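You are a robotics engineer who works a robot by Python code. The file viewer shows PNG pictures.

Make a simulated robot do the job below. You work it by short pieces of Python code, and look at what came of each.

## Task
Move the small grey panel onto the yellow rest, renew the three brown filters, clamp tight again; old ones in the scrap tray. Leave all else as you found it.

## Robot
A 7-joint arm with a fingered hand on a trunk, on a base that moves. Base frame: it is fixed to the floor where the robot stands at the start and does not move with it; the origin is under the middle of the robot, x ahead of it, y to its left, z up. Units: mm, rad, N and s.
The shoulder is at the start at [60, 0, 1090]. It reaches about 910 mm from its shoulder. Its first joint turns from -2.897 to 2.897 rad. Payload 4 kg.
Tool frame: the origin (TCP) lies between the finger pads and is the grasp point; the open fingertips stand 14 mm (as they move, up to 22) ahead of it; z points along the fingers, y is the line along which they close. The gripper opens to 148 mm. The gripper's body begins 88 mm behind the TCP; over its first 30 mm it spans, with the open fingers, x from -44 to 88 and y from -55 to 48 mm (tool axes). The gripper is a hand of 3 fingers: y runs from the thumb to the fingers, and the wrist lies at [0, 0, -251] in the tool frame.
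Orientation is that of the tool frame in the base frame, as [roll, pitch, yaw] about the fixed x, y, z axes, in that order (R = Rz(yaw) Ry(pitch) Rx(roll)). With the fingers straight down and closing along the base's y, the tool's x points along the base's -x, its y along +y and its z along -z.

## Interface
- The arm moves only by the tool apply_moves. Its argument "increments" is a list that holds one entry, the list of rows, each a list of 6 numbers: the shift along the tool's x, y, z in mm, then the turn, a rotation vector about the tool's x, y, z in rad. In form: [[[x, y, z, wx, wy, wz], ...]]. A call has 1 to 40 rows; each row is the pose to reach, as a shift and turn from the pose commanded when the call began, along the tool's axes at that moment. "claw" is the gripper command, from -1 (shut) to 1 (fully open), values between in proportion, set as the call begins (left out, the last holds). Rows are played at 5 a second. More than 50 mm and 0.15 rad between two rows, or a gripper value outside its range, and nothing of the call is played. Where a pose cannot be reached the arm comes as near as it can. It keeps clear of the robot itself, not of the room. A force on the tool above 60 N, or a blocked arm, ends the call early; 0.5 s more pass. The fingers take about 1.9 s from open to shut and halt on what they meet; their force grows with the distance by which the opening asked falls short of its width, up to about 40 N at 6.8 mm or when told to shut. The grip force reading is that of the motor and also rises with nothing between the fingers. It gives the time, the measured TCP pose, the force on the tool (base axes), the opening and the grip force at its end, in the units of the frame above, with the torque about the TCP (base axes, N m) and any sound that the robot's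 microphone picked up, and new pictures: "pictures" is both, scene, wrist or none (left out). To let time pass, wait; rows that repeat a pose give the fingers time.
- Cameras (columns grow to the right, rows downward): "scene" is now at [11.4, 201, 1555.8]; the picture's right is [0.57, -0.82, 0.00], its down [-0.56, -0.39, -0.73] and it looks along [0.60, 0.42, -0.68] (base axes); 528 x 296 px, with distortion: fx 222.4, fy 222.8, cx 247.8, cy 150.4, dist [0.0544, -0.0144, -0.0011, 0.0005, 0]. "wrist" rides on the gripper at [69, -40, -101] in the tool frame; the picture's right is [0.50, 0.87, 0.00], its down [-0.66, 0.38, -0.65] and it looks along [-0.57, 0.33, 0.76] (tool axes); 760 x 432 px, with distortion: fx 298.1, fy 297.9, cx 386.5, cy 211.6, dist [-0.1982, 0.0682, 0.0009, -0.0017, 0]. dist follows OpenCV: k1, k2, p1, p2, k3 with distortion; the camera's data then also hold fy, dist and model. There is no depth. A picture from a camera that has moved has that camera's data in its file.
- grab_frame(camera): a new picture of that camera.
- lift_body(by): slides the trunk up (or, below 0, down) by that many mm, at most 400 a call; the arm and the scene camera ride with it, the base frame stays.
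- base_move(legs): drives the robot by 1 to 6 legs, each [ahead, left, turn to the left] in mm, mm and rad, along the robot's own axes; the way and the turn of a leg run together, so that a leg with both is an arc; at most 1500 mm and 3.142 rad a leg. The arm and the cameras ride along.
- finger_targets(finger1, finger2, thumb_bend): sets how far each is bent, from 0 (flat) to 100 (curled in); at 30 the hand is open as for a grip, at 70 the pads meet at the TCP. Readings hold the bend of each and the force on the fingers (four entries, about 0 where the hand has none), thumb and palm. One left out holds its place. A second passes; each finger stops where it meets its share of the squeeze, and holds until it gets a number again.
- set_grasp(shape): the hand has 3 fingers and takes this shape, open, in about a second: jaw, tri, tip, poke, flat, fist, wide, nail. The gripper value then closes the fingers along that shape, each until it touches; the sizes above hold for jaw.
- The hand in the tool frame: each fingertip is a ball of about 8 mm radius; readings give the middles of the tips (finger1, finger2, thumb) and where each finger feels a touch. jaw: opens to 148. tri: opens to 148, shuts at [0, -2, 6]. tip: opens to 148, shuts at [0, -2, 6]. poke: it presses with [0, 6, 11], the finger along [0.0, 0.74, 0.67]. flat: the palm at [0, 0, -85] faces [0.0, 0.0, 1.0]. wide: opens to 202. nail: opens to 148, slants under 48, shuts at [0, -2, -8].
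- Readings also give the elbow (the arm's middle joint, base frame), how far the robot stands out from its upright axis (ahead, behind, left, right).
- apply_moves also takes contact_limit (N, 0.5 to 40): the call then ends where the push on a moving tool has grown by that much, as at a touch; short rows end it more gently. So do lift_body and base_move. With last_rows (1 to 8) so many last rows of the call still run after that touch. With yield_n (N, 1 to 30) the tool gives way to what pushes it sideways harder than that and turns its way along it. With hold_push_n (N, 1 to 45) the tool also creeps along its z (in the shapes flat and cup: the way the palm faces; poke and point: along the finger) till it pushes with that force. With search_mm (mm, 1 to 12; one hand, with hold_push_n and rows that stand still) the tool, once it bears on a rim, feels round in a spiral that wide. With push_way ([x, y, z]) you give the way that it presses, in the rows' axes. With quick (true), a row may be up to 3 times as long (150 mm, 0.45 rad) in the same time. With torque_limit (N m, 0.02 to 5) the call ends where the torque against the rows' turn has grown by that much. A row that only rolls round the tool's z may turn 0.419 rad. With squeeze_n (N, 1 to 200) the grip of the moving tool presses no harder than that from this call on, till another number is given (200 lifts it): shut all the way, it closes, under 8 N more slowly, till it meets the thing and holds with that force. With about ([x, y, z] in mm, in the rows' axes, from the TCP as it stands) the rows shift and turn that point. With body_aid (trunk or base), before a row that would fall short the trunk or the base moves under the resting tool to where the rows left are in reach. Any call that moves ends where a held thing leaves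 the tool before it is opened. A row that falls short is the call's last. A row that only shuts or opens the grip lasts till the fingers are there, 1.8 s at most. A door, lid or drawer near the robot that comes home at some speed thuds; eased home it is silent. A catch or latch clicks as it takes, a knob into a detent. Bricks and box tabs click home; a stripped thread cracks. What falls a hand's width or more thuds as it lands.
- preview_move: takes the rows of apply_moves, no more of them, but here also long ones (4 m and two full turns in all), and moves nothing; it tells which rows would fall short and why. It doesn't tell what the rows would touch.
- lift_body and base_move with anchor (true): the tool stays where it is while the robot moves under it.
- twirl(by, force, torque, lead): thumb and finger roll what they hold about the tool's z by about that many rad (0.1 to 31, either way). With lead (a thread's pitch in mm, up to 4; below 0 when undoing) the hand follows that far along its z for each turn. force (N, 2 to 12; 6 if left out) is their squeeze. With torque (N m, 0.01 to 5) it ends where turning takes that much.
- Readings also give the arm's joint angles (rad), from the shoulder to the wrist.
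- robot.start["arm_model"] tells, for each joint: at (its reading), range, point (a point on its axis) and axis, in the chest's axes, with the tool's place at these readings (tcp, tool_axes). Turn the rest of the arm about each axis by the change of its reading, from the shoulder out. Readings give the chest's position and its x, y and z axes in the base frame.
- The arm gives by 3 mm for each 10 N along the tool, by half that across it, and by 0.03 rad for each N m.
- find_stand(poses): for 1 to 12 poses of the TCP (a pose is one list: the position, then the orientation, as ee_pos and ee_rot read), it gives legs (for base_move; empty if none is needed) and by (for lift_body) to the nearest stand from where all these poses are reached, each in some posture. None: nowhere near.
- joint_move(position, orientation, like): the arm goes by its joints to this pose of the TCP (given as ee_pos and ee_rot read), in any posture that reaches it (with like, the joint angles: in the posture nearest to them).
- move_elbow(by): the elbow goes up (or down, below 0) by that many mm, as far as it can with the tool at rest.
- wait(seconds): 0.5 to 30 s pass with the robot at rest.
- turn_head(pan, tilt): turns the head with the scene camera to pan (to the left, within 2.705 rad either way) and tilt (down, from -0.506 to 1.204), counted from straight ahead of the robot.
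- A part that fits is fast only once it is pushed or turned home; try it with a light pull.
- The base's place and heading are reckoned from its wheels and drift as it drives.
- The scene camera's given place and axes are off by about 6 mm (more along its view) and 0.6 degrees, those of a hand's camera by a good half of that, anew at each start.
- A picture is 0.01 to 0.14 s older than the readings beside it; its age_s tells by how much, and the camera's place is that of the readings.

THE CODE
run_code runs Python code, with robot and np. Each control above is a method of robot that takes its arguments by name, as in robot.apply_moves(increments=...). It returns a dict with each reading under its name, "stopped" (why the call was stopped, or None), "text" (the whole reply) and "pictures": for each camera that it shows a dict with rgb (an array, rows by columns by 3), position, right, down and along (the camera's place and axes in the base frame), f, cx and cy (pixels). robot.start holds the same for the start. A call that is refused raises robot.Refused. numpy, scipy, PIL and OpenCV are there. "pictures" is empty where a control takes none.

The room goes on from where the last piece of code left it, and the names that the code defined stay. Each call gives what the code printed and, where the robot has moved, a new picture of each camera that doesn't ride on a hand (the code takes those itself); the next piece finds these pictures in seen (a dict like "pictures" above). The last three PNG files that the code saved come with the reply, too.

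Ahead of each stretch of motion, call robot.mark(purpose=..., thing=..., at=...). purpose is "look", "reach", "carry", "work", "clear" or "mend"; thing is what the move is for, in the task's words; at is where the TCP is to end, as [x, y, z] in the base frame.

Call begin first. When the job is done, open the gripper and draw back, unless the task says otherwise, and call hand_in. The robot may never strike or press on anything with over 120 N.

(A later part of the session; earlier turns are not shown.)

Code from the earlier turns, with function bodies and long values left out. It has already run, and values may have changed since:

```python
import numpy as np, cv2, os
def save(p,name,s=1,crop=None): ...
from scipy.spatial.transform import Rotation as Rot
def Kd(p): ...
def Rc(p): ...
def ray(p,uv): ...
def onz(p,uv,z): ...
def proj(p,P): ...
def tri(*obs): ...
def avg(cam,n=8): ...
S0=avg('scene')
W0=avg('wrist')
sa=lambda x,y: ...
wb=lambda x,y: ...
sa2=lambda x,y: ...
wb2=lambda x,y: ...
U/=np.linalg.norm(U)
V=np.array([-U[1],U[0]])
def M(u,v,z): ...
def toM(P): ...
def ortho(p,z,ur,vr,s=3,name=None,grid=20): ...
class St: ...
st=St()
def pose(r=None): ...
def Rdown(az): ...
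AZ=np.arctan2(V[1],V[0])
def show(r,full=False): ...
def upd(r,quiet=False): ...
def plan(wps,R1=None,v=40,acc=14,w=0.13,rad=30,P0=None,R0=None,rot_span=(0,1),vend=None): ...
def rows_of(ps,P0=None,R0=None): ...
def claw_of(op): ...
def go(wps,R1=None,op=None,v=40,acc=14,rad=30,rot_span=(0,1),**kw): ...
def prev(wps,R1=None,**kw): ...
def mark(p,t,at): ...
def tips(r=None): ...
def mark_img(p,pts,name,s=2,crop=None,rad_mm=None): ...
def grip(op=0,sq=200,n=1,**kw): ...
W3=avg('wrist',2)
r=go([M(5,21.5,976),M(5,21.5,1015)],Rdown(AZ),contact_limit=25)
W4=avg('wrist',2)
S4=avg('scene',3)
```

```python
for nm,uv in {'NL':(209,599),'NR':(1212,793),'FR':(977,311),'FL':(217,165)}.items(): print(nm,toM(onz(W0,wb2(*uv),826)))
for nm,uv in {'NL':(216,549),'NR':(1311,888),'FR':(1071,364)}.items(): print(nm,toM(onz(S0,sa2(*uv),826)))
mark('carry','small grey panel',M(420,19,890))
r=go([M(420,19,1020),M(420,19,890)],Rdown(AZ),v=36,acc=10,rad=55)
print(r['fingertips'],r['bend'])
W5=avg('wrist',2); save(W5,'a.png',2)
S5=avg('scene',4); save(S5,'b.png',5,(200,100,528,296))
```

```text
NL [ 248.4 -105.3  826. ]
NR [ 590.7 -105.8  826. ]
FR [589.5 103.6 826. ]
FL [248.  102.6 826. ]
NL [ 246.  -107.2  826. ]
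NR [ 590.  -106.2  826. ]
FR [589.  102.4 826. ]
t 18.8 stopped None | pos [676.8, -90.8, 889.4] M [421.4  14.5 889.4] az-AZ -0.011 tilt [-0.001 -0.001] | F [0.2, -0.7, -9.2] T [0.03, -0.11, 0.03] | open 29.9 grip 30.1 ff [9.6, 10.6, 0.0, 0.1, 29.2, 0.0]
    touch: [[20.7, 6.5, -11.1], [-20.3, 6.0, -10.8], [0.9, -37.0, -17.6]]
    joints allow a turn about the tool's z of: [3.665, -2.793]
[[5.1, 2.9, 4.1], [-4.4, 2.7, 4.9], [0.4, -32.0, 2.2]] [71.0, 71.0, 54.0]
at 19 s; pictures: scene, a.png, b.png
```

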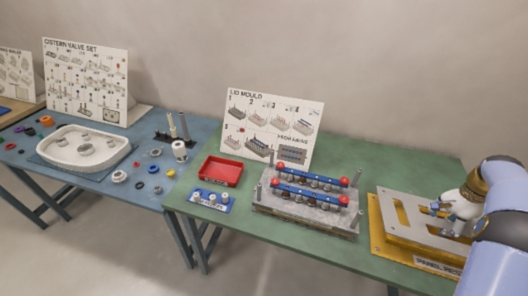

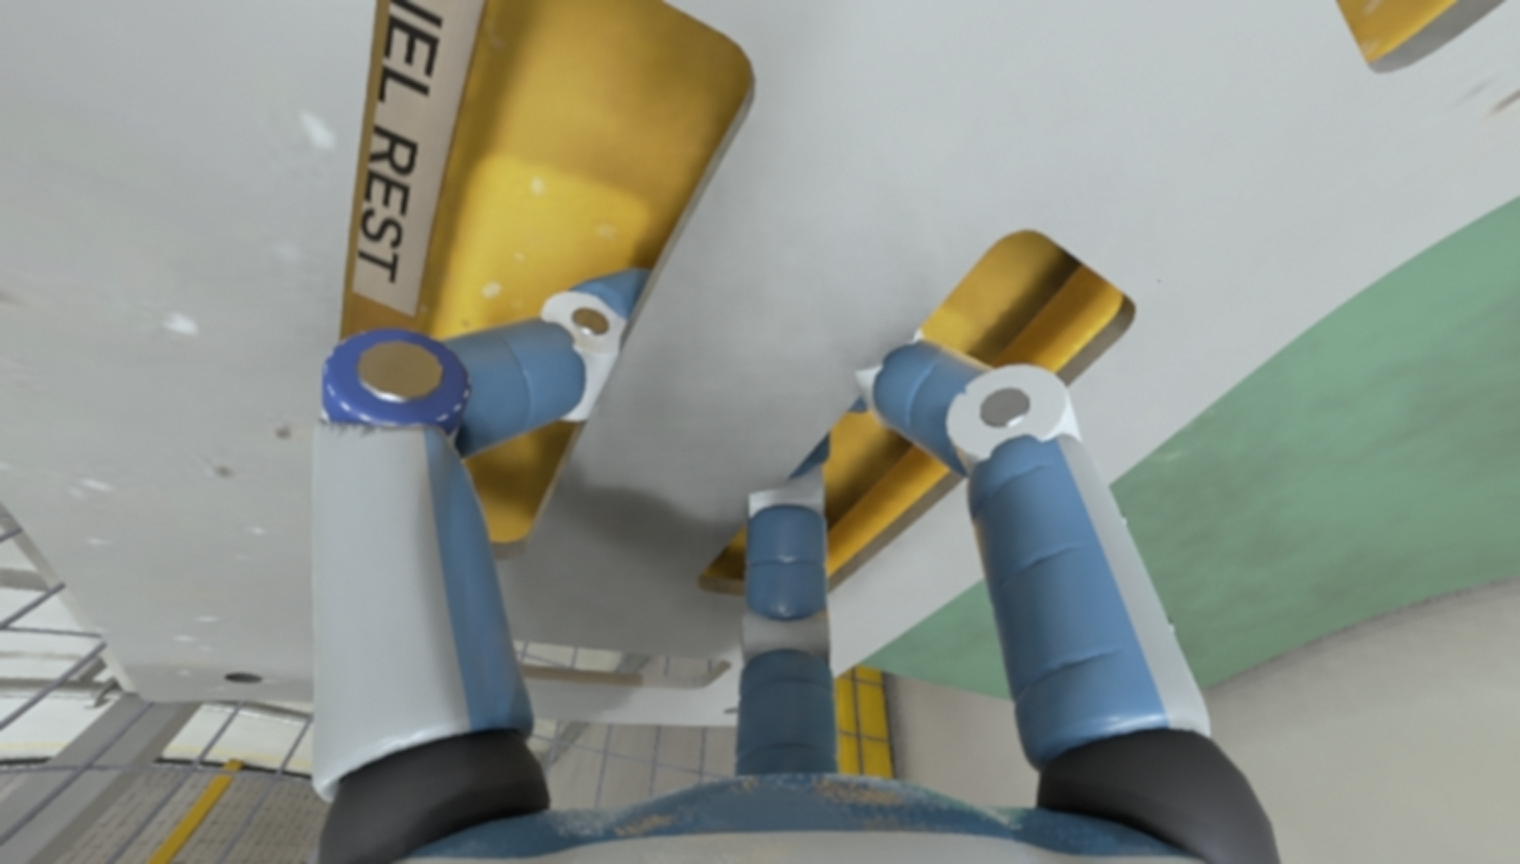

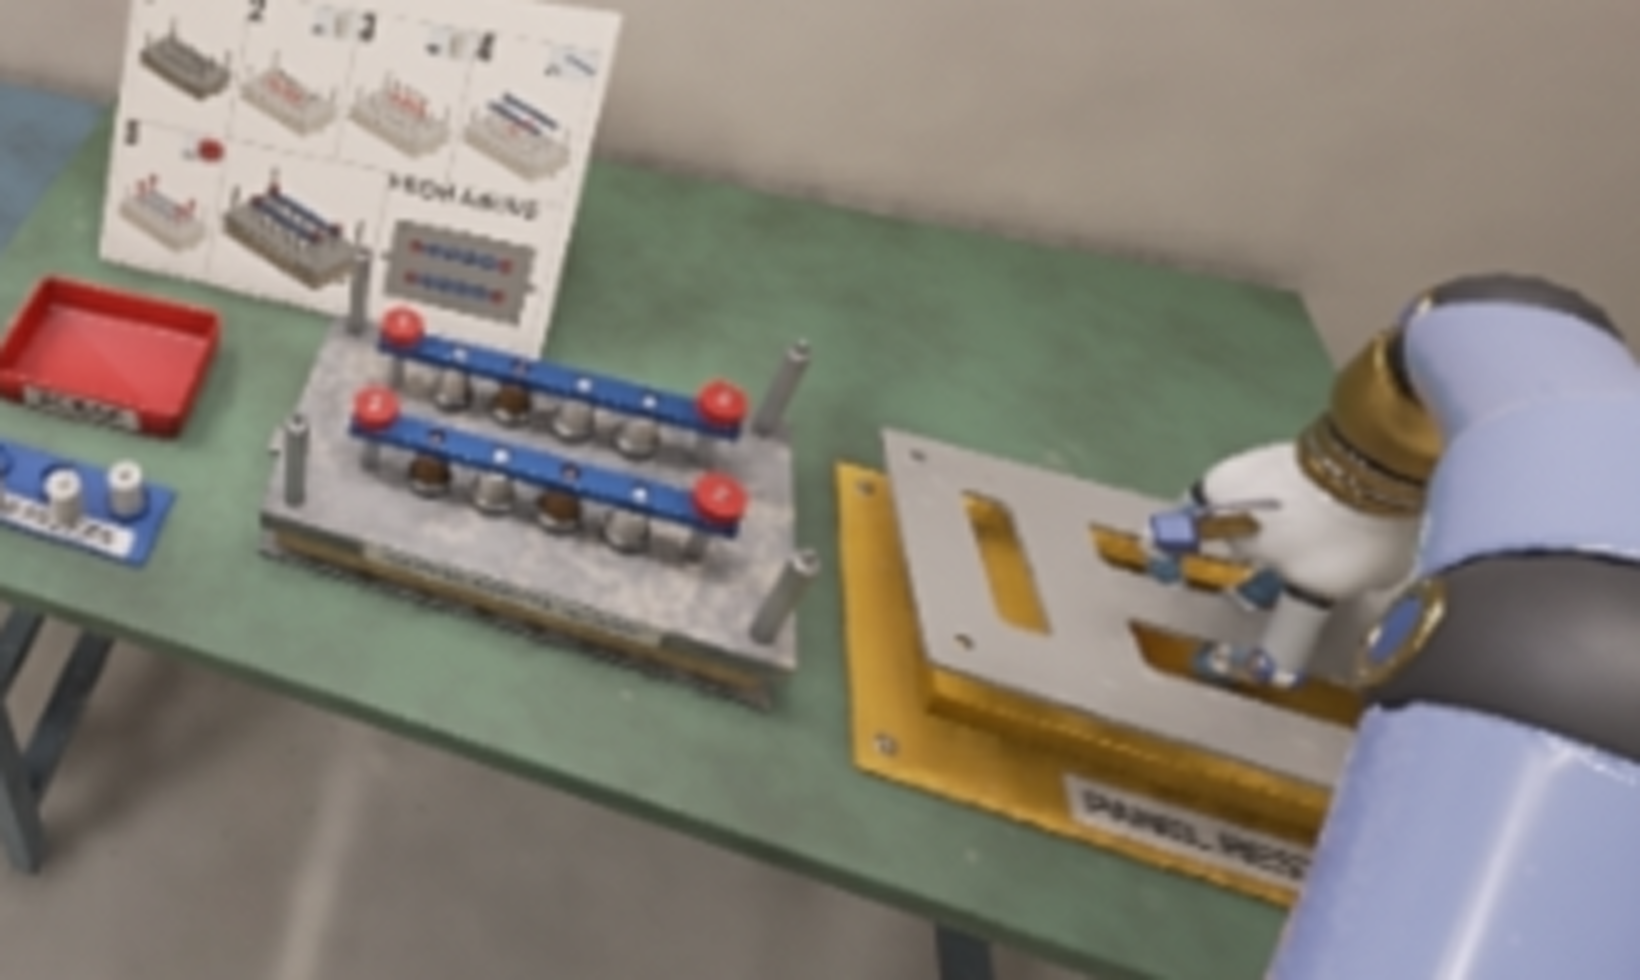

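```python
mark('carry','small grey panel',M(421,15,860))
r=go([M(421,15,848)],Rdown(AZ),contact_limit=4,v=8,acc=4)
print(r['fingertips'],r['bend'])
W6=avg('wrist',2); save(W6,'a.png',2)
S6=avg('scene',4); save(S6,'b.png',6,(330,150,528,296))
```

```text
t 20.6 stopped stopped in row 5: the force on the tool changed by as much as was asked; the commanded pose now lies on the row's line, as far along as the tool got | pos [679.3, -88.4, 870.2] M [419.8  17.6 870.2] az-AZ 0.000 tilt [ 0.007 -0.   ] | F [2.8, 1.6, -5.2] T [0.12, -0.43, -0.01] | open 23.1 grip 30.2 ff [7.7, 8.6, 0.0, 0.1, 14.8, 0.0]
    touch: [[23.8, 1.6, -18.6], [-22.2, 1.3, -19.3], [0.3, -39.7, -33.9]]
    joints allow a turn about the tool's z of: [3.665, -2.793]
    stopped in row 5: the force on the tool changed by as much as was asked; the commanded pose now lies on the row's line, as far along as the tool got
[[4.6, -5.4, 2.1], [-3.5, -5.2, 3.2], [0.1, -19.2, 0.3]] [73.0, 73.0, 59.0]
at 21 s; pictures: scene, a.png, b.png
```

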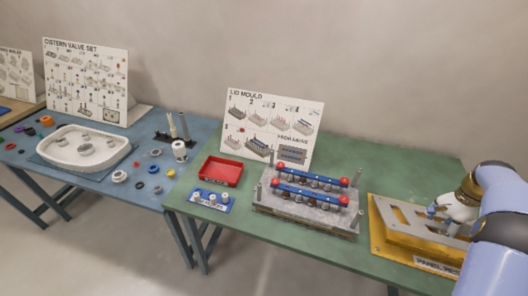

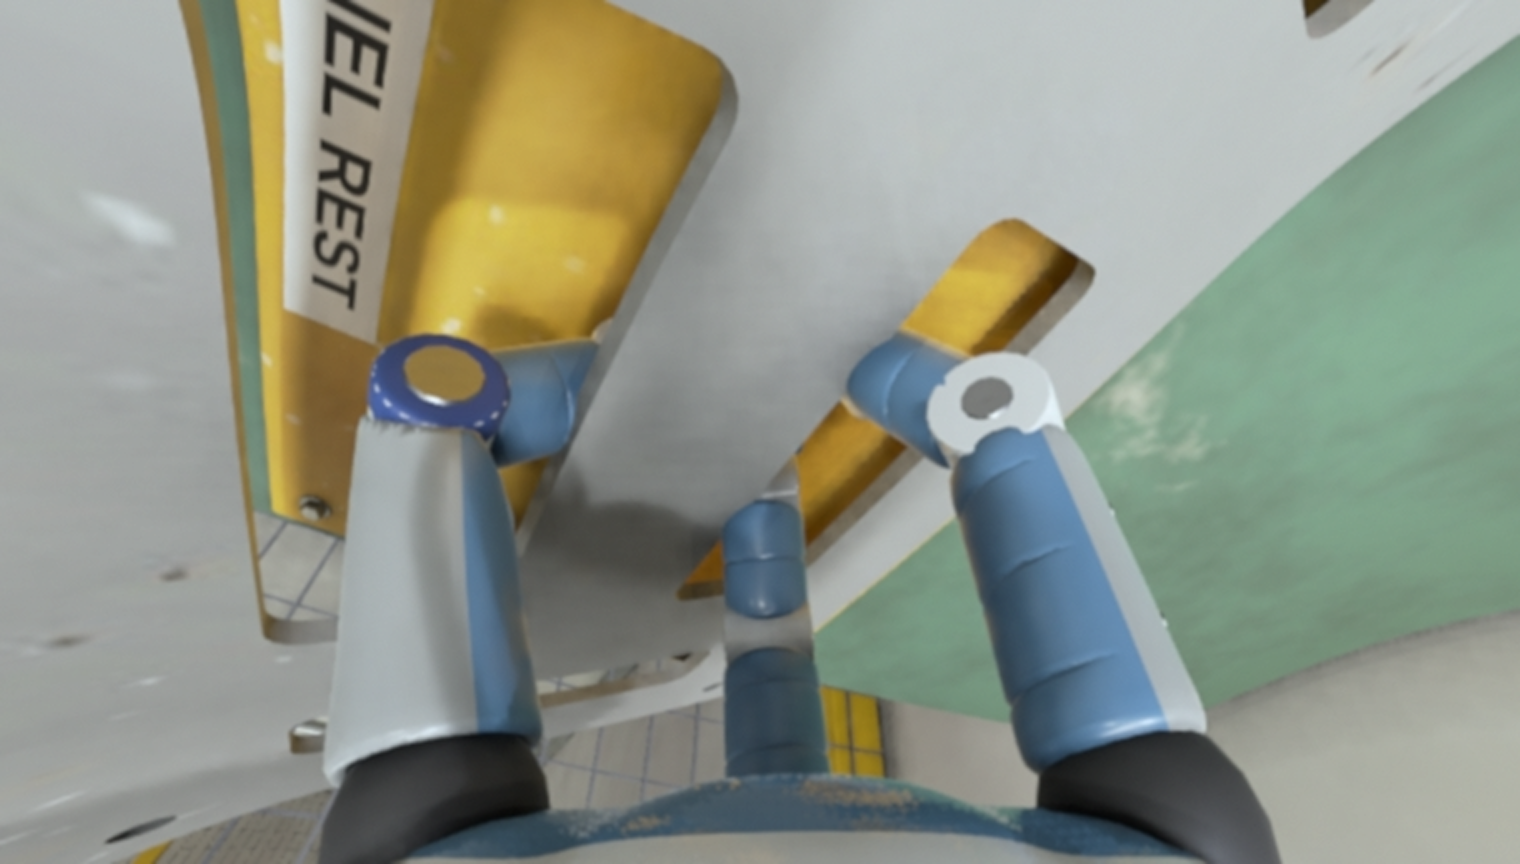

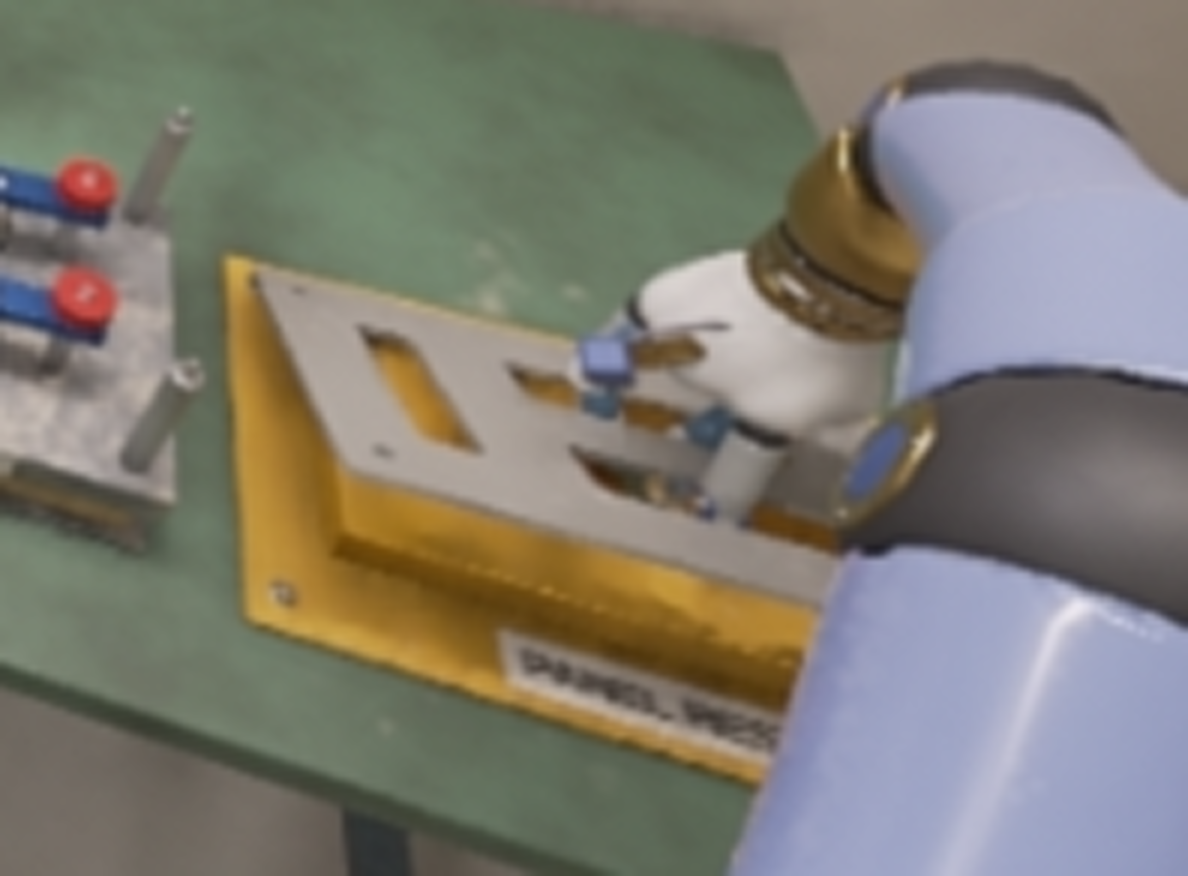

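```python
def vert(p,uvb,uvt,zb):
    B=onz(p,uvb,zb); o,v=ray(p,uvt); t=((B-o)[:2]@v[:2])/(v[:2]@v[:2]); return toM(B),toM(o+t*v)
print(vert(W0,wb2(280,533),wb2(301,499),826)); print(vert(W0,wb2(1105,686),wb2(1150,657),826))
print(vert(S0,sa2(282,497),sa2(302,468),826)); print(vert(S0,sa2(1208,768),sa2(1243,745),826))
for z in (845,850,855): print(z,toM(onz(W0,wb2(295,187),z)),toM(onz(W0,wb2(301,499),z)),toM(onz(W0,wb2(1150,657),z)))
s6=lambda x,y:(330+(x+.5)/6-.5,150+(y+.5)/6-.5)
for nm,uv in {'FL':(250,272),'NL':(350,468),'holeF':(298,289),'holeN':(383,451)}.items():
    o,v=ray(S6,s6(*uv)); u0=242 if len(nm)==2 else 264
    t=(u0-toM(o)[0])/(v[:2]@U); print(nm,toM(o+t*v))
```

```text
(array([272.9, -73.7, 826. ]), array([272.7, -73.6, 848.8]))
(array([574.1, -72.9, 826. ]), array([572.9, -71.2, 846.6]))
(array([272.6, -75. , 826. ]), array([271.4, -74.2, 849. ]))
(array([573.4, -71.3, 826. ]), array([572.5, -70.2, 844.7]))
845 [275.   78.4 845. ] [274. -71. 845.] [574.6 -70.1 845. ]
850 [273.3  73.2 850. ] [272.3 -74.5 850. ] [569.3 -73.5 850. ]
855 [271.5  68.  855. ] [270.5 -77.9 855. ] [564.1 -77.  855. ]
FL [242.  109.4 826.8]
NL [242.  -90.5 927.2]
holeF [264.   93.6 840. ]
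holeN [264.  -65.7 914.8]
at 21 s; pictures: none, as the robot has not moved
```

```python
mark('carry','small grey panel',M(420,12,864))
r=go([M(420,16,865)],Rdown(AZ),op=30,squeeze_n=15); print(r['fingertips'])
r=go([M(420,14,864.5)],Rdown(AZ),op=38); print(r['fingertips'])
W6=avg('wrist',2); save(W6,'a.png',2)
S6=avg('scene',4); save(S6,'b.png',6,(330,150,528,296))
```

```text
t 21.6 stopped None | pos [675.7, -90.0, 869.7] M [420.3  13.7 869.7] az-AZ -0.002 tilt [0.001 0.   ] | F [1.9, 2.1, 8.5] T [0.05, -0.1, -0.03] | open 34.8 grip 4.3 ff [4.9, 4.9, 0.0, 0.1, 15.5, 0.0]
    touch: [[21.0, 16.1, 7.4], [-20.8, 16.2, 7.1], [0.2, -20.3, 12.7]]
    joints allow a turn about the tool's z of: [3.665, -2.793]
[[20.9, 14.0, 3.9], [-20.7, 13.8, 4.4], [-0.1, -18.9, 4.5]]
t 22.4 stopped None | pos [677.6, -89.8, 869.4] M [420.7  15.6 869.4] az-AZ -0.004 tilt [0.012 0.002] | F [4.9, 1.9, 22.5] T [0.14, -0.18, 0.04] | open 40.4 grip 10.0 ff [13.7, 10.3, 0.0, 0.0, 15.5, 0.0]
    touch: [[21.1, 16.3, 11.3], [-22.0, 17.3, 9.9], [1.4, -25.1, 12.3]]
    joints allow a turn about the tool's z of: [3.84, -2.793]
[[22.1, 15.5, 5.5], [-23.7, 15.4, 5.1], [0.0, -23.7, 4.1]]
at 22 s; pictures: scene, a.png, b.png
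```

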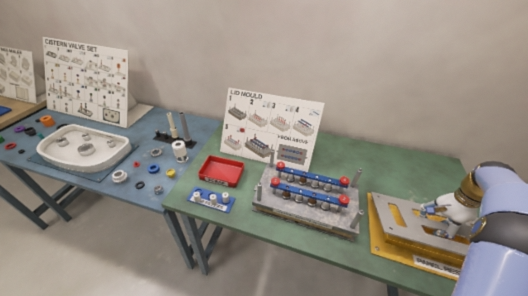

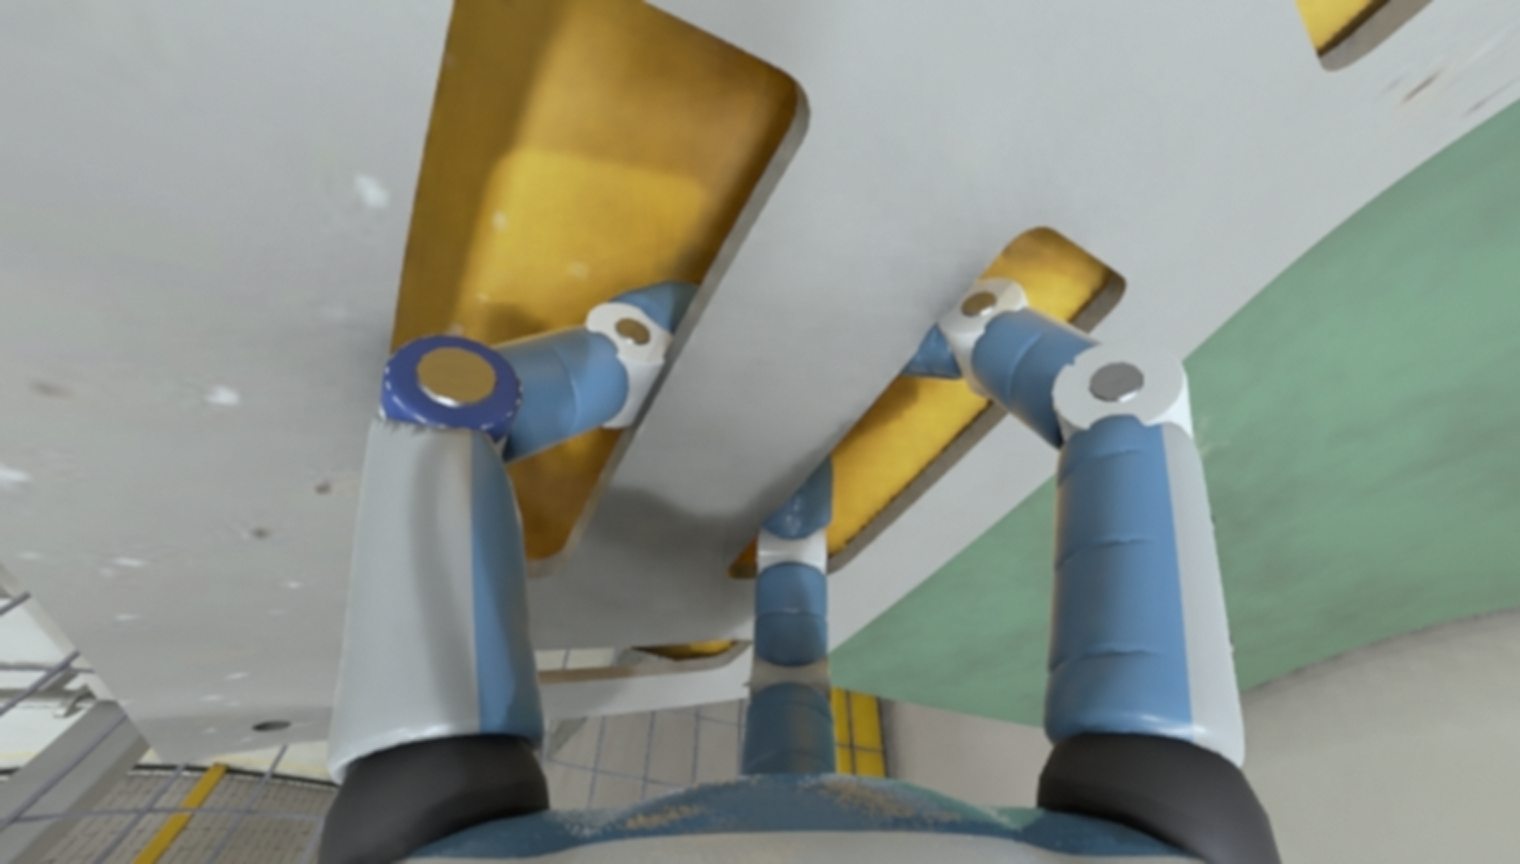

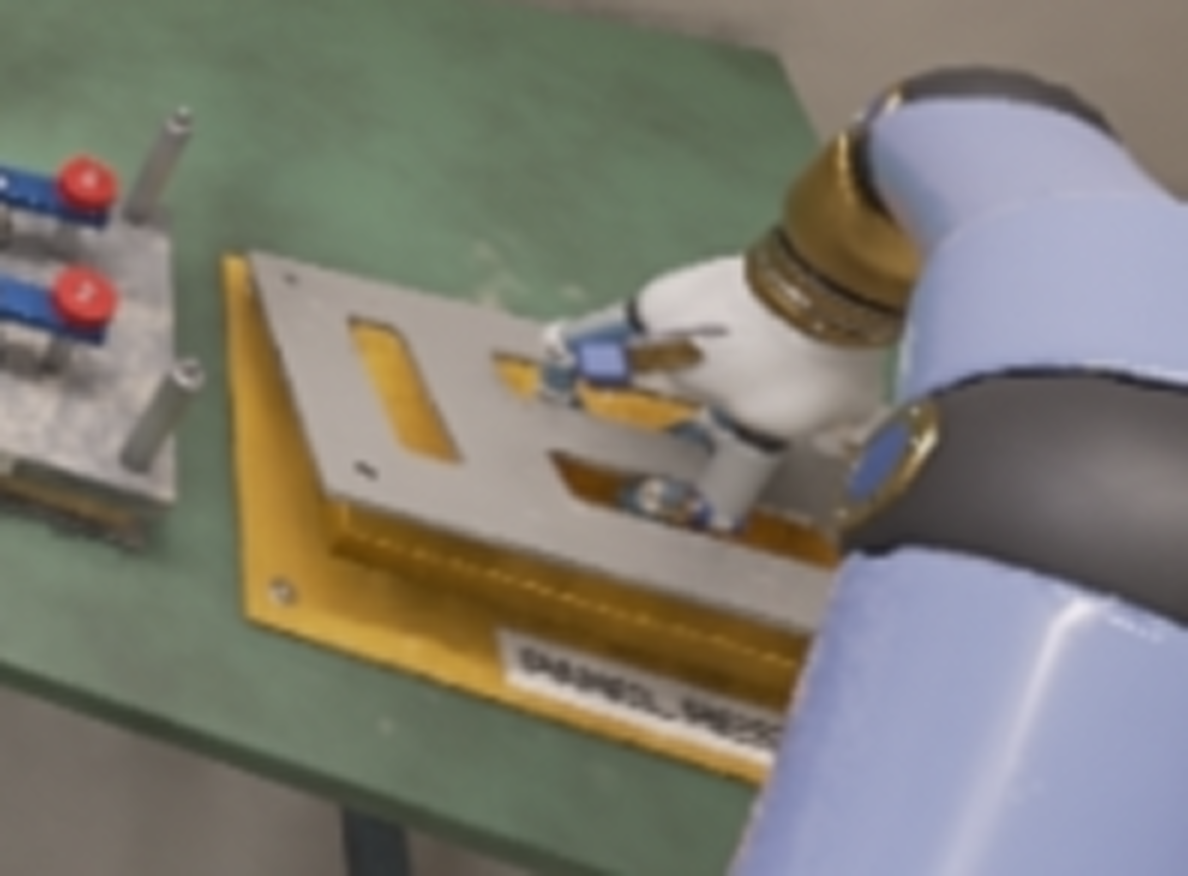

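```python
def rel(steps,op=None,**kw):
    """rows as shifts (u,v,z) in the mould frame from the commanded pose"""
    P,R=pose()
    rows=[[*map(float,R.T@np.array([*(s[0]*U+s[1]*V),s[2]])),0,0,0] for s in steps]
    if op is not None: kw['claw']=claw_of(op)
    return upd(robot.apply_moves(increments=[rows],**kw))
mark('carry','small grey panel',M(420,13,871))
r=rel([(0,0,10.5)],op=46); print(r['fingertips'])
r=rel([(0,0,0.5)],op=54); print(r['fingertips'])
W6=avg('wrist',2); save(W6,'a.png',2)
S6=avg('scene',4); save(S6,'b.png',6,(330,150,528,296))
```

```text
t 23.1 stopped None | pos [676.3, -89.4, 870.3] M [419.9  14.4 870.3] az-AZ -0.001 tilt [-0.003 -0.001] | F [0.9, 0.1, 2.1] T [0.0, 0.01, 0.02] | open 45.5 grip 0.1 ff [4.4, 5.2, 0.1, 0.0, 10.0, 0.0]
    touch: [[25.3, 10.8, 8.5], [-23.6, 12.5, 8.6], [0.7, -32.1, 3.3]]
    joints allow a turn about the tool's z of: [3.665, -2.793]
[[24.3, 16.6, 4.5], [-22.9, 16.1, 5.3], [0.1, -31.1, 6.2]]
t 24.1 stopped None | pos [675.9, -90.9, 871.8] M [421.3  13.6 871.8] az-AZ -0.001 tilt [-0.003 -0.001] | F [-0.7, -0.8, 3.9] T [0.01, -0.03, -0.03] | open 59.4 grip 4.4 ff [1.7, 1.9, 0.0, 0.1, 1.7, 0.0]
    touch: [[31.0, 16.4, 13.4], [-32.0, 17.4, 13.3], [0.4, -32.3, 10.0]]
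    joints allow a turn about the tool's z of: [3.665, -2.793]
[[31.4, 16.7, 5.8], [-34.0, 17.0, 6.4], [0.1, -36.4, 6.1]]
at 24 s; pictures: scene, a.png, b.png
```

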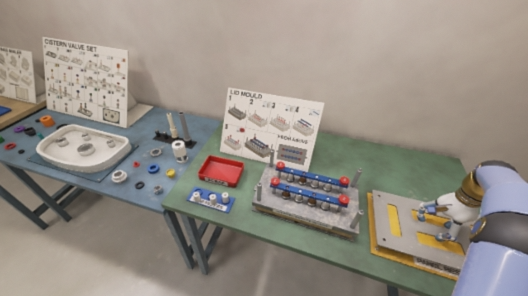

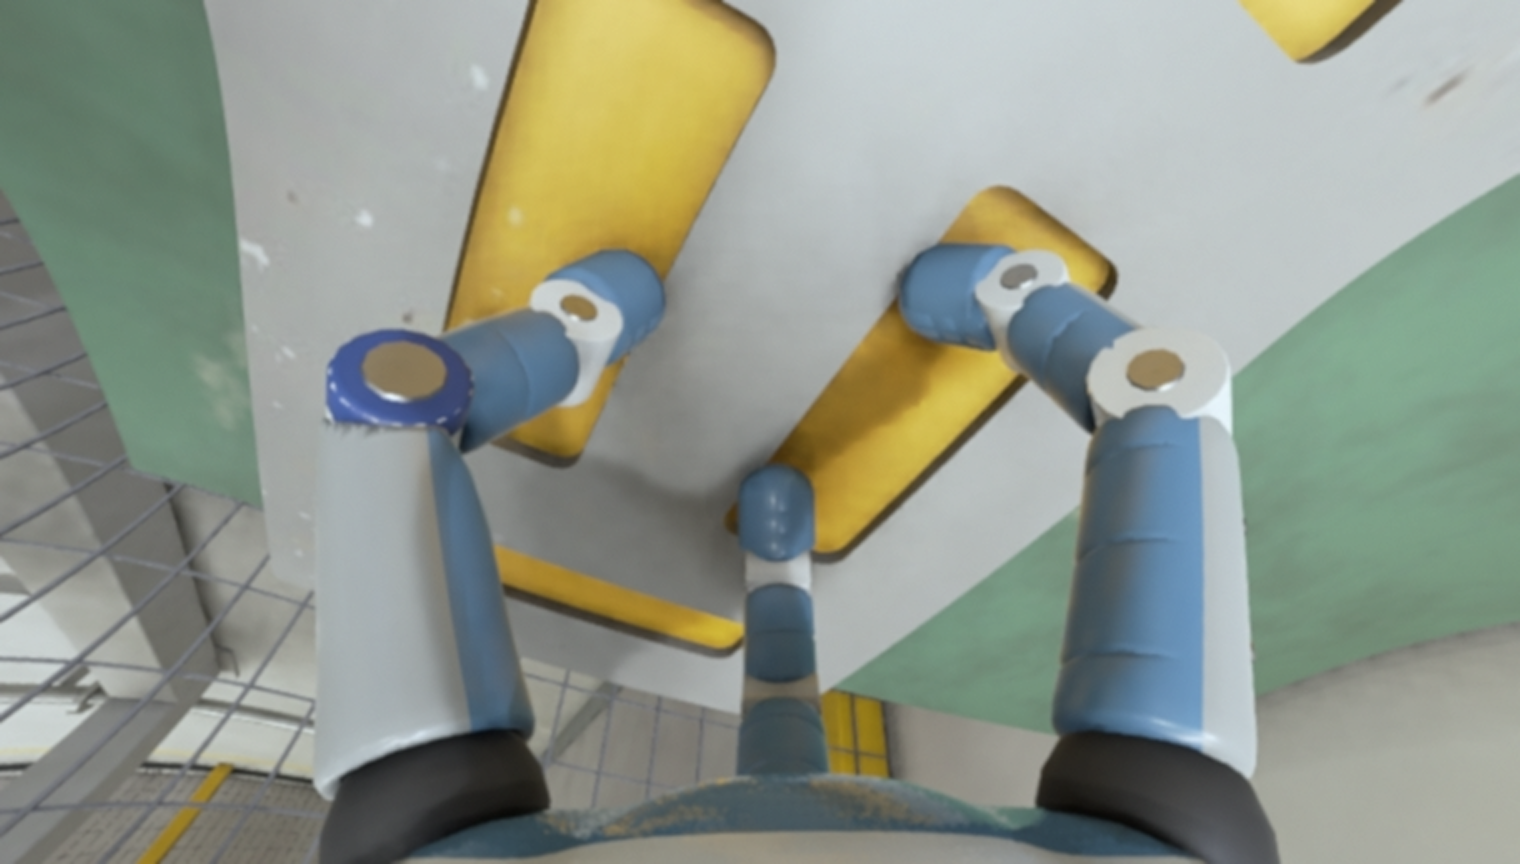

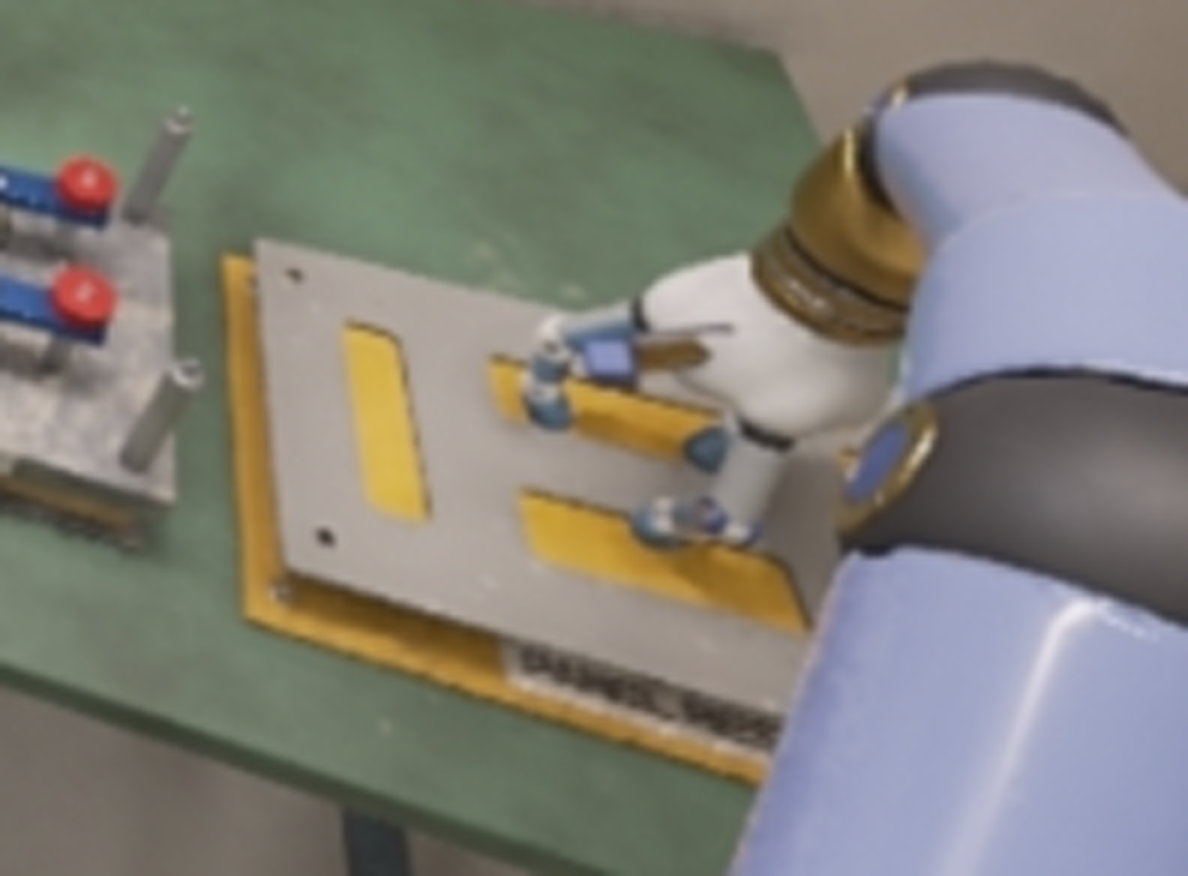

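```python
s5=lambda x,y:(200+(x+.5)/5-.5,100+(y+.5)/5-.5)
for nm,uv in {'FL':(402,322),'FR':(722,398),'NL':(376,403),'NR':(719,492)}.items(): print('nut',nm,toM(onz(S5,s5(*uv),947)))
for nm,uv in {'FL':(360,250),'FR':(799,351),'NL':(296,422),'NR':(805,561)}.items(): print('post',nm,toM(onz(S5,s5(*uv),968)))
for uv in [(575,803),(620,820),(135,685),(205,662)]: print('leg foot',toM(onz(S0,(uv[0]/3,uv[1]/3),0)))
def toolray(p,uv,r):
    o,v=ray(p,uv); P,R=pose(r); return R.T@(o-P),R.T@v
def onx(p,uv,r,x):
    o,v=toolray(p,uv,r); return (o+v*(x-o[0])/v[0]).round(1)
print('thumb op59: distal joint',onx(W6,(577/2,307/2),st.r,9),'knuckle',onx(W6,(404/2,371/2),st.r,11),'base',onx(W6,(440/2,760/2),st.r,0))
print('thumb op148:',onx(W0,(387/2,228/2),robot.start,9),onx(W0,(357/2,368/2),robot.start,11))
ps=[[*M(u,v,z),*Rot.from_matrix(Rdown(AZ)).as_euler('xyz')] for u,v,z in [(122,42,950),(122,42,1040),(-110,42,950),(-370,30,900),(-370,30,1000),(-400,-130,860),(0,-155,840),(150,-155,840)]]
print(robot.find_stand(poses=[[float(x) for x in p] for p in ps])['text'])
save(S6,'a.png',10,(180,150,260,220))
```

```text
nut FL [-114.8   39.4  947. ]
nut FR [111.7  41.2 947. ]
nut NL [-114.3  -42.9  947. ]
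nut NR [112.1 -41.3 947. ]
post FL [-160.5   83.8  968. ]
post FR [155.1  82.9 968. ]
post NL [-158.1  -93.5  968. ]
post NR [155.2 -92.6 968. ]
leg foot [-565.9 -143.5    0. ]
leg foot [-458.5 -142.2    0. ]
leg foot [-1707.3  -239.2    -0. ]
leg foot [-1604.6  -141.4     0. ]
thumb op59: distal joint [  9.  -43.8 -11.2] knuckle [ 11.  -59.6 -43. ] base [  0.  -38.3 -81.9]
thumb op148: [  9.  -75.8 -15.5] [ 11.  -62.9 -48. ]
legs: [[75.0, 300.0, 0.0]]
by: 0.0
at 24 s; pictures: scene, a.png
```

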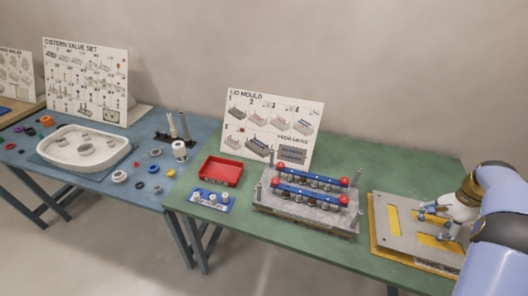

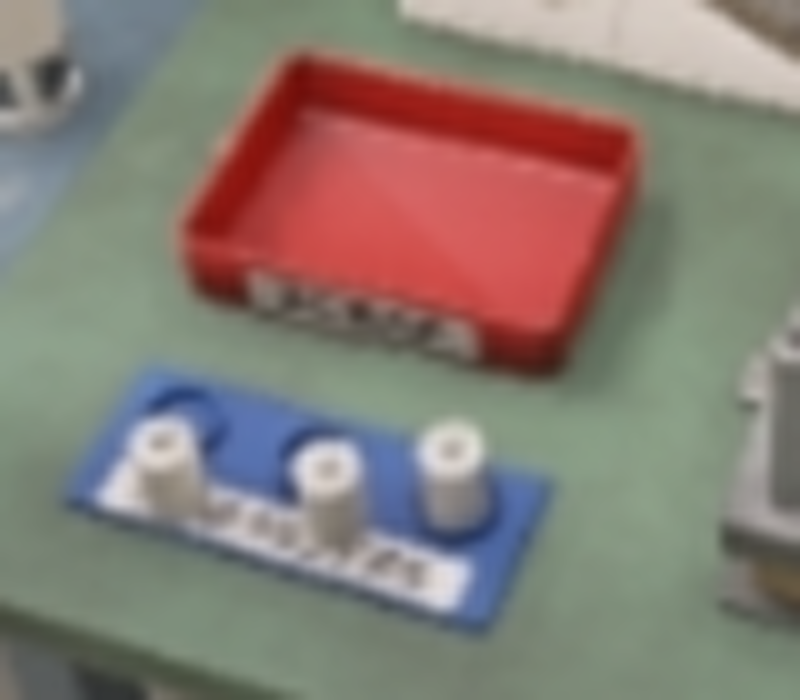

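```python
mark('clear','small grey panel',M(358,-100,1040))
r=go([M(421,13.5,925),M(358,-100,1040)],Rdown(AZ-np.pi/6),op=68,rad=35,rot_span=(.2,1))
W7=avg('wrist',4); save(W7,'b.png',2)
S7=avg('scene',4)
```

```text
t 27.0 stopped None | pos [551.0, -61.5, 1039.4] M [ 359.   -98.6 1039.4] az-AZ -0.518 tilt [-0.002 -0.001] | F [0.0, -0.7, -0.1] T [0.01, 0.03, 0.02] | open 67.8 grip 0.0 ff [0.0, 0.0, 0.0, 0.0, 0.1, 0.0]
    joints allow a turn about the tool's z of: [3.665, -3.316]
at 27 s; pictures: scene, b.png
```

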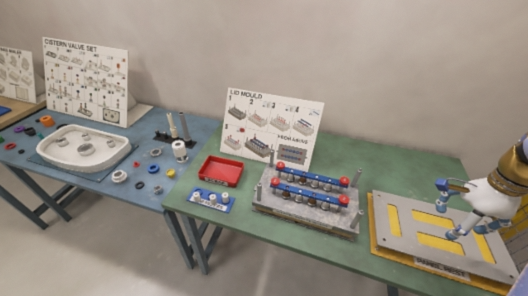

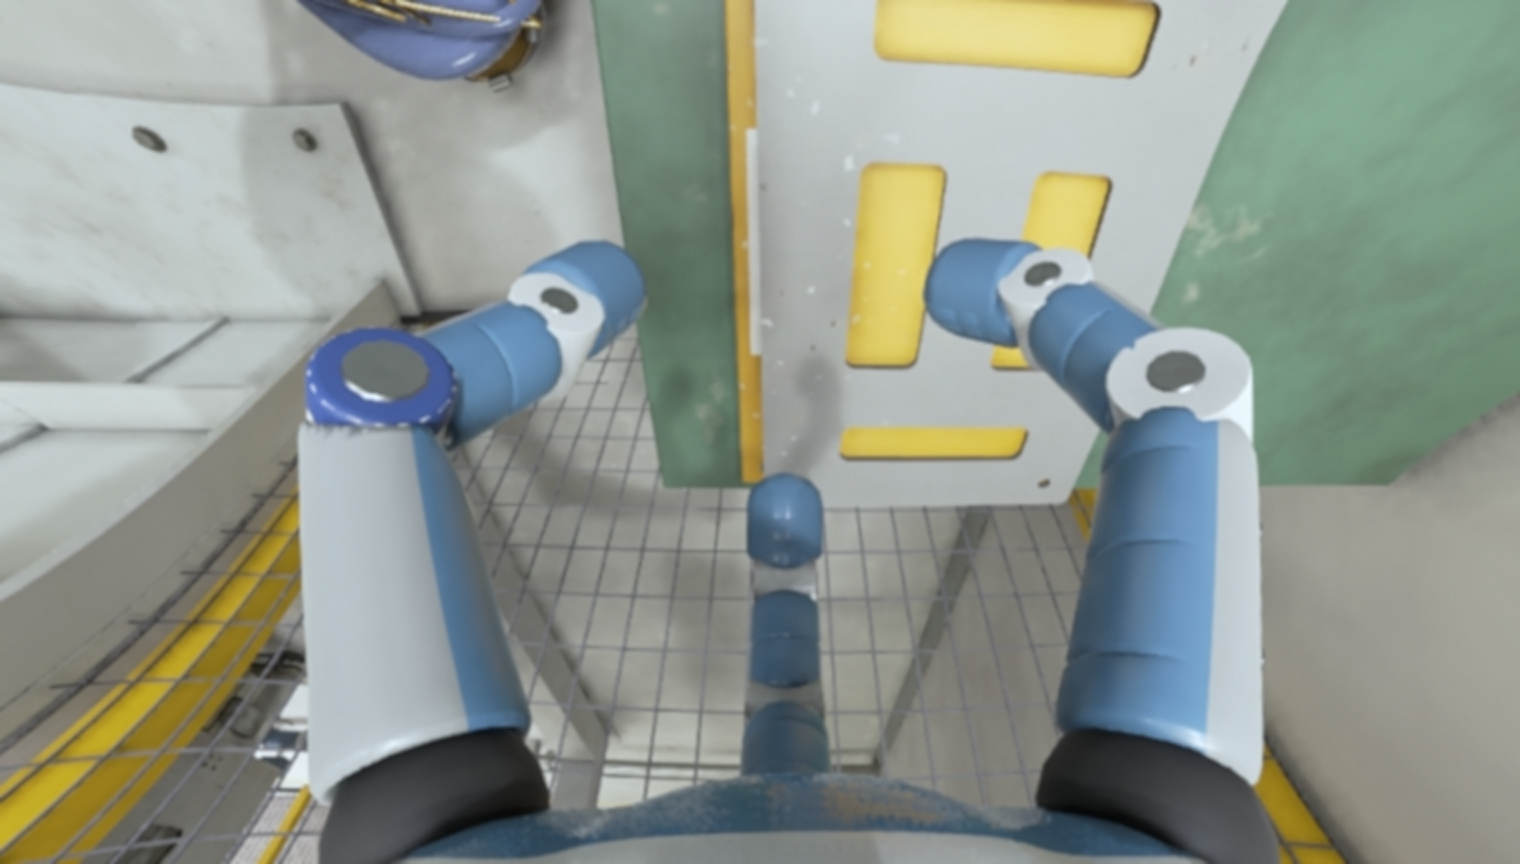

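```python
mark('reach','red clamp nuts',M(121,-21,1040))
r=upd(robot.base_move(legs=[[10,250,0]])); print(r['robot x, y, heading'])
W8=avg('wrist',4); R8=st.r
mark('look','mould with filters',pose()[0])
r=upd(robot.turn_head(pan=0.0,tilt=0.9))
S8=avg('scene',6); save(S8,'a.png',3); save(W8,'b.png',2)
```

```text
t 29.3 stopped None | pos [562.8, 190.4, 1038.7] M [ 119.8  -18.8 1038.7] az-AZ -0.515 tilt [-0.002 -0.003] | F [0.0, 0.8, 0.3] T [0.01, 0.01, -0.03] | open 67.8 grip 0.1 ff [0.0, 0.0, 0.0, 0.1, 0.0, 0.0]
[5.7, 248.2, 0.003]
t 30.8 stopped None | pos [562.8, 189.9, 1038.7] M [ 120.3  -18.9 1038.7] az-AZ -0.515 tilt [-0.002 -0.003] | F [0.3, 0.1, -0.6] T [-0.02, 0.0, -0.02] | open 67.8 grip 0.1 ff [0.0, 0.1, 0.0, 0.1, 0.0, 0.1]
at 31 s; pictures: scene, a.png, b.png
```

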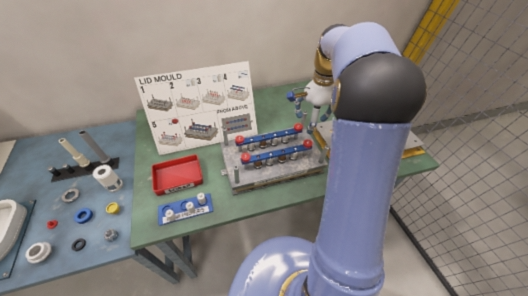

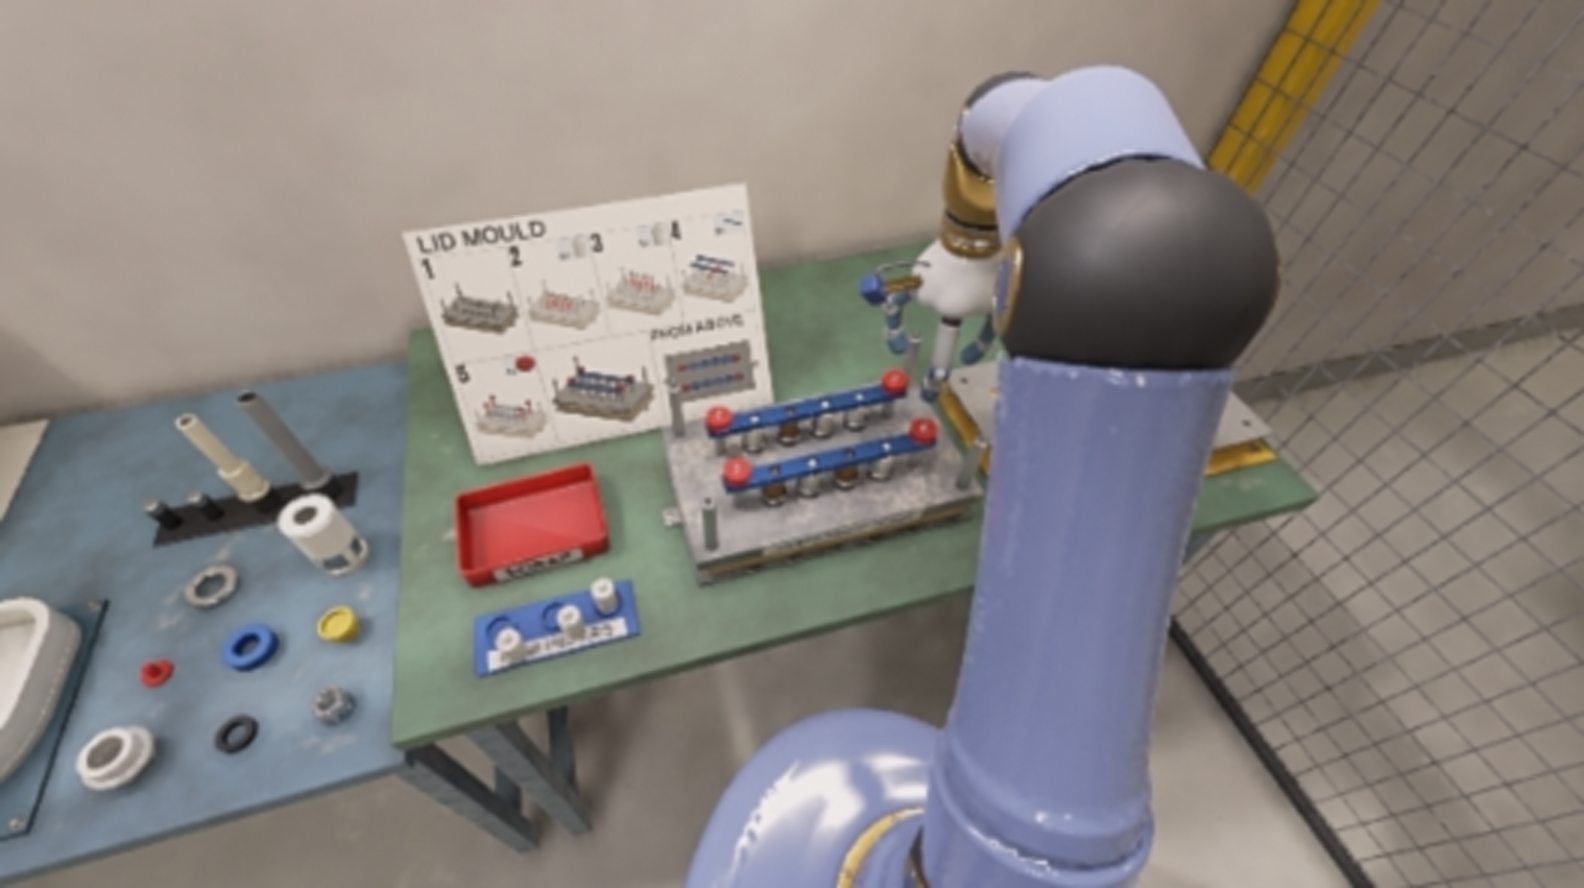

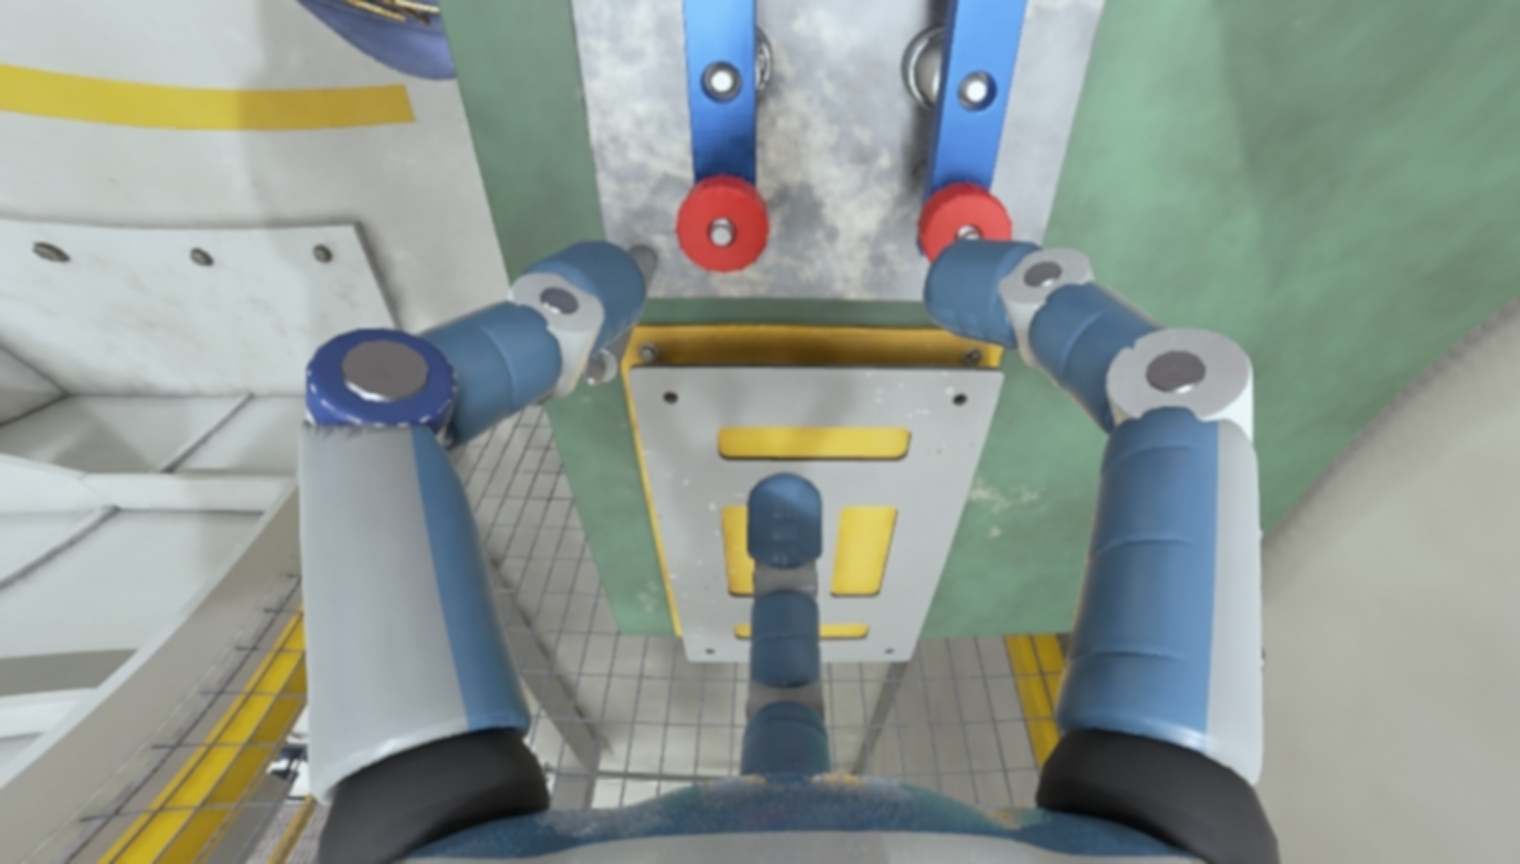

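```python
w2=lambda x,y:((x+.5)/2-.5,(y+.5)/2-.5)
for z in (945,950,955): print(z,toM(onz(W8,w2(722,234),z)),toM(onz(W8,w2(722,229),z-4)))
mark('reach','red clamp nut, near right',M(117,-39,990))
r=upd(robot.set_grasp(shape='tip')); print(r['fingertips'])
r=go([M(117,-39,992)],Rdown(AZ-np.pi/6),op=58); print(r['fingertips'])
W9=avg('wrist',4); R9=st.r; save(W9,'b.png',2)
```

```text
945 [122.1 -36.5 945. ] [121.9 -36.8 941. ]
950 [120. -36. 950.] [119.8 -36.3 946. ]
955 [117.9 -35.6 955. ] [117.8 -35.9 951. ]
t 31.6 stopped None | pos [562.7, 189.9, 1038.7] M [ 120.3  -19.  1038.7] az-AZ -0.515 tilt [-0.002 -0.003] | F [-0.2, 0.5, 0.2] T [-0.02, 0.0, 0.01] | open 140.7 grip 0.1 ff [0.0, 0.1, 0.1, 0.0, 0.1, 0.0]
[[70.0, 39.7, 6.3], [-70.4, 40.6, 6.3], [0.3, -80.5, 7.4]]
t 33.0 stopped None | pos [542.4, 188.7, 992.6] M [115.9 -38.9 992.6] az-AZ -0.522 tilt [-0.003 -0.002] | F [1.0, 0.2, -0.3] T [-0.03, -0.02, -0.01] | open 88.5 grip 0.1 ff [0.0, 0.0, 0.0, 0.0, 0.1, 0.0]
    joints allow a turn about the tool's z of: [3.665, -3.84]
[[41.8, 24.4, 6.1], [-39.1, 22.1, 6.3], [0.0, -54.3, 5.7]]
at 34 s; pictures: scene, b.png
```

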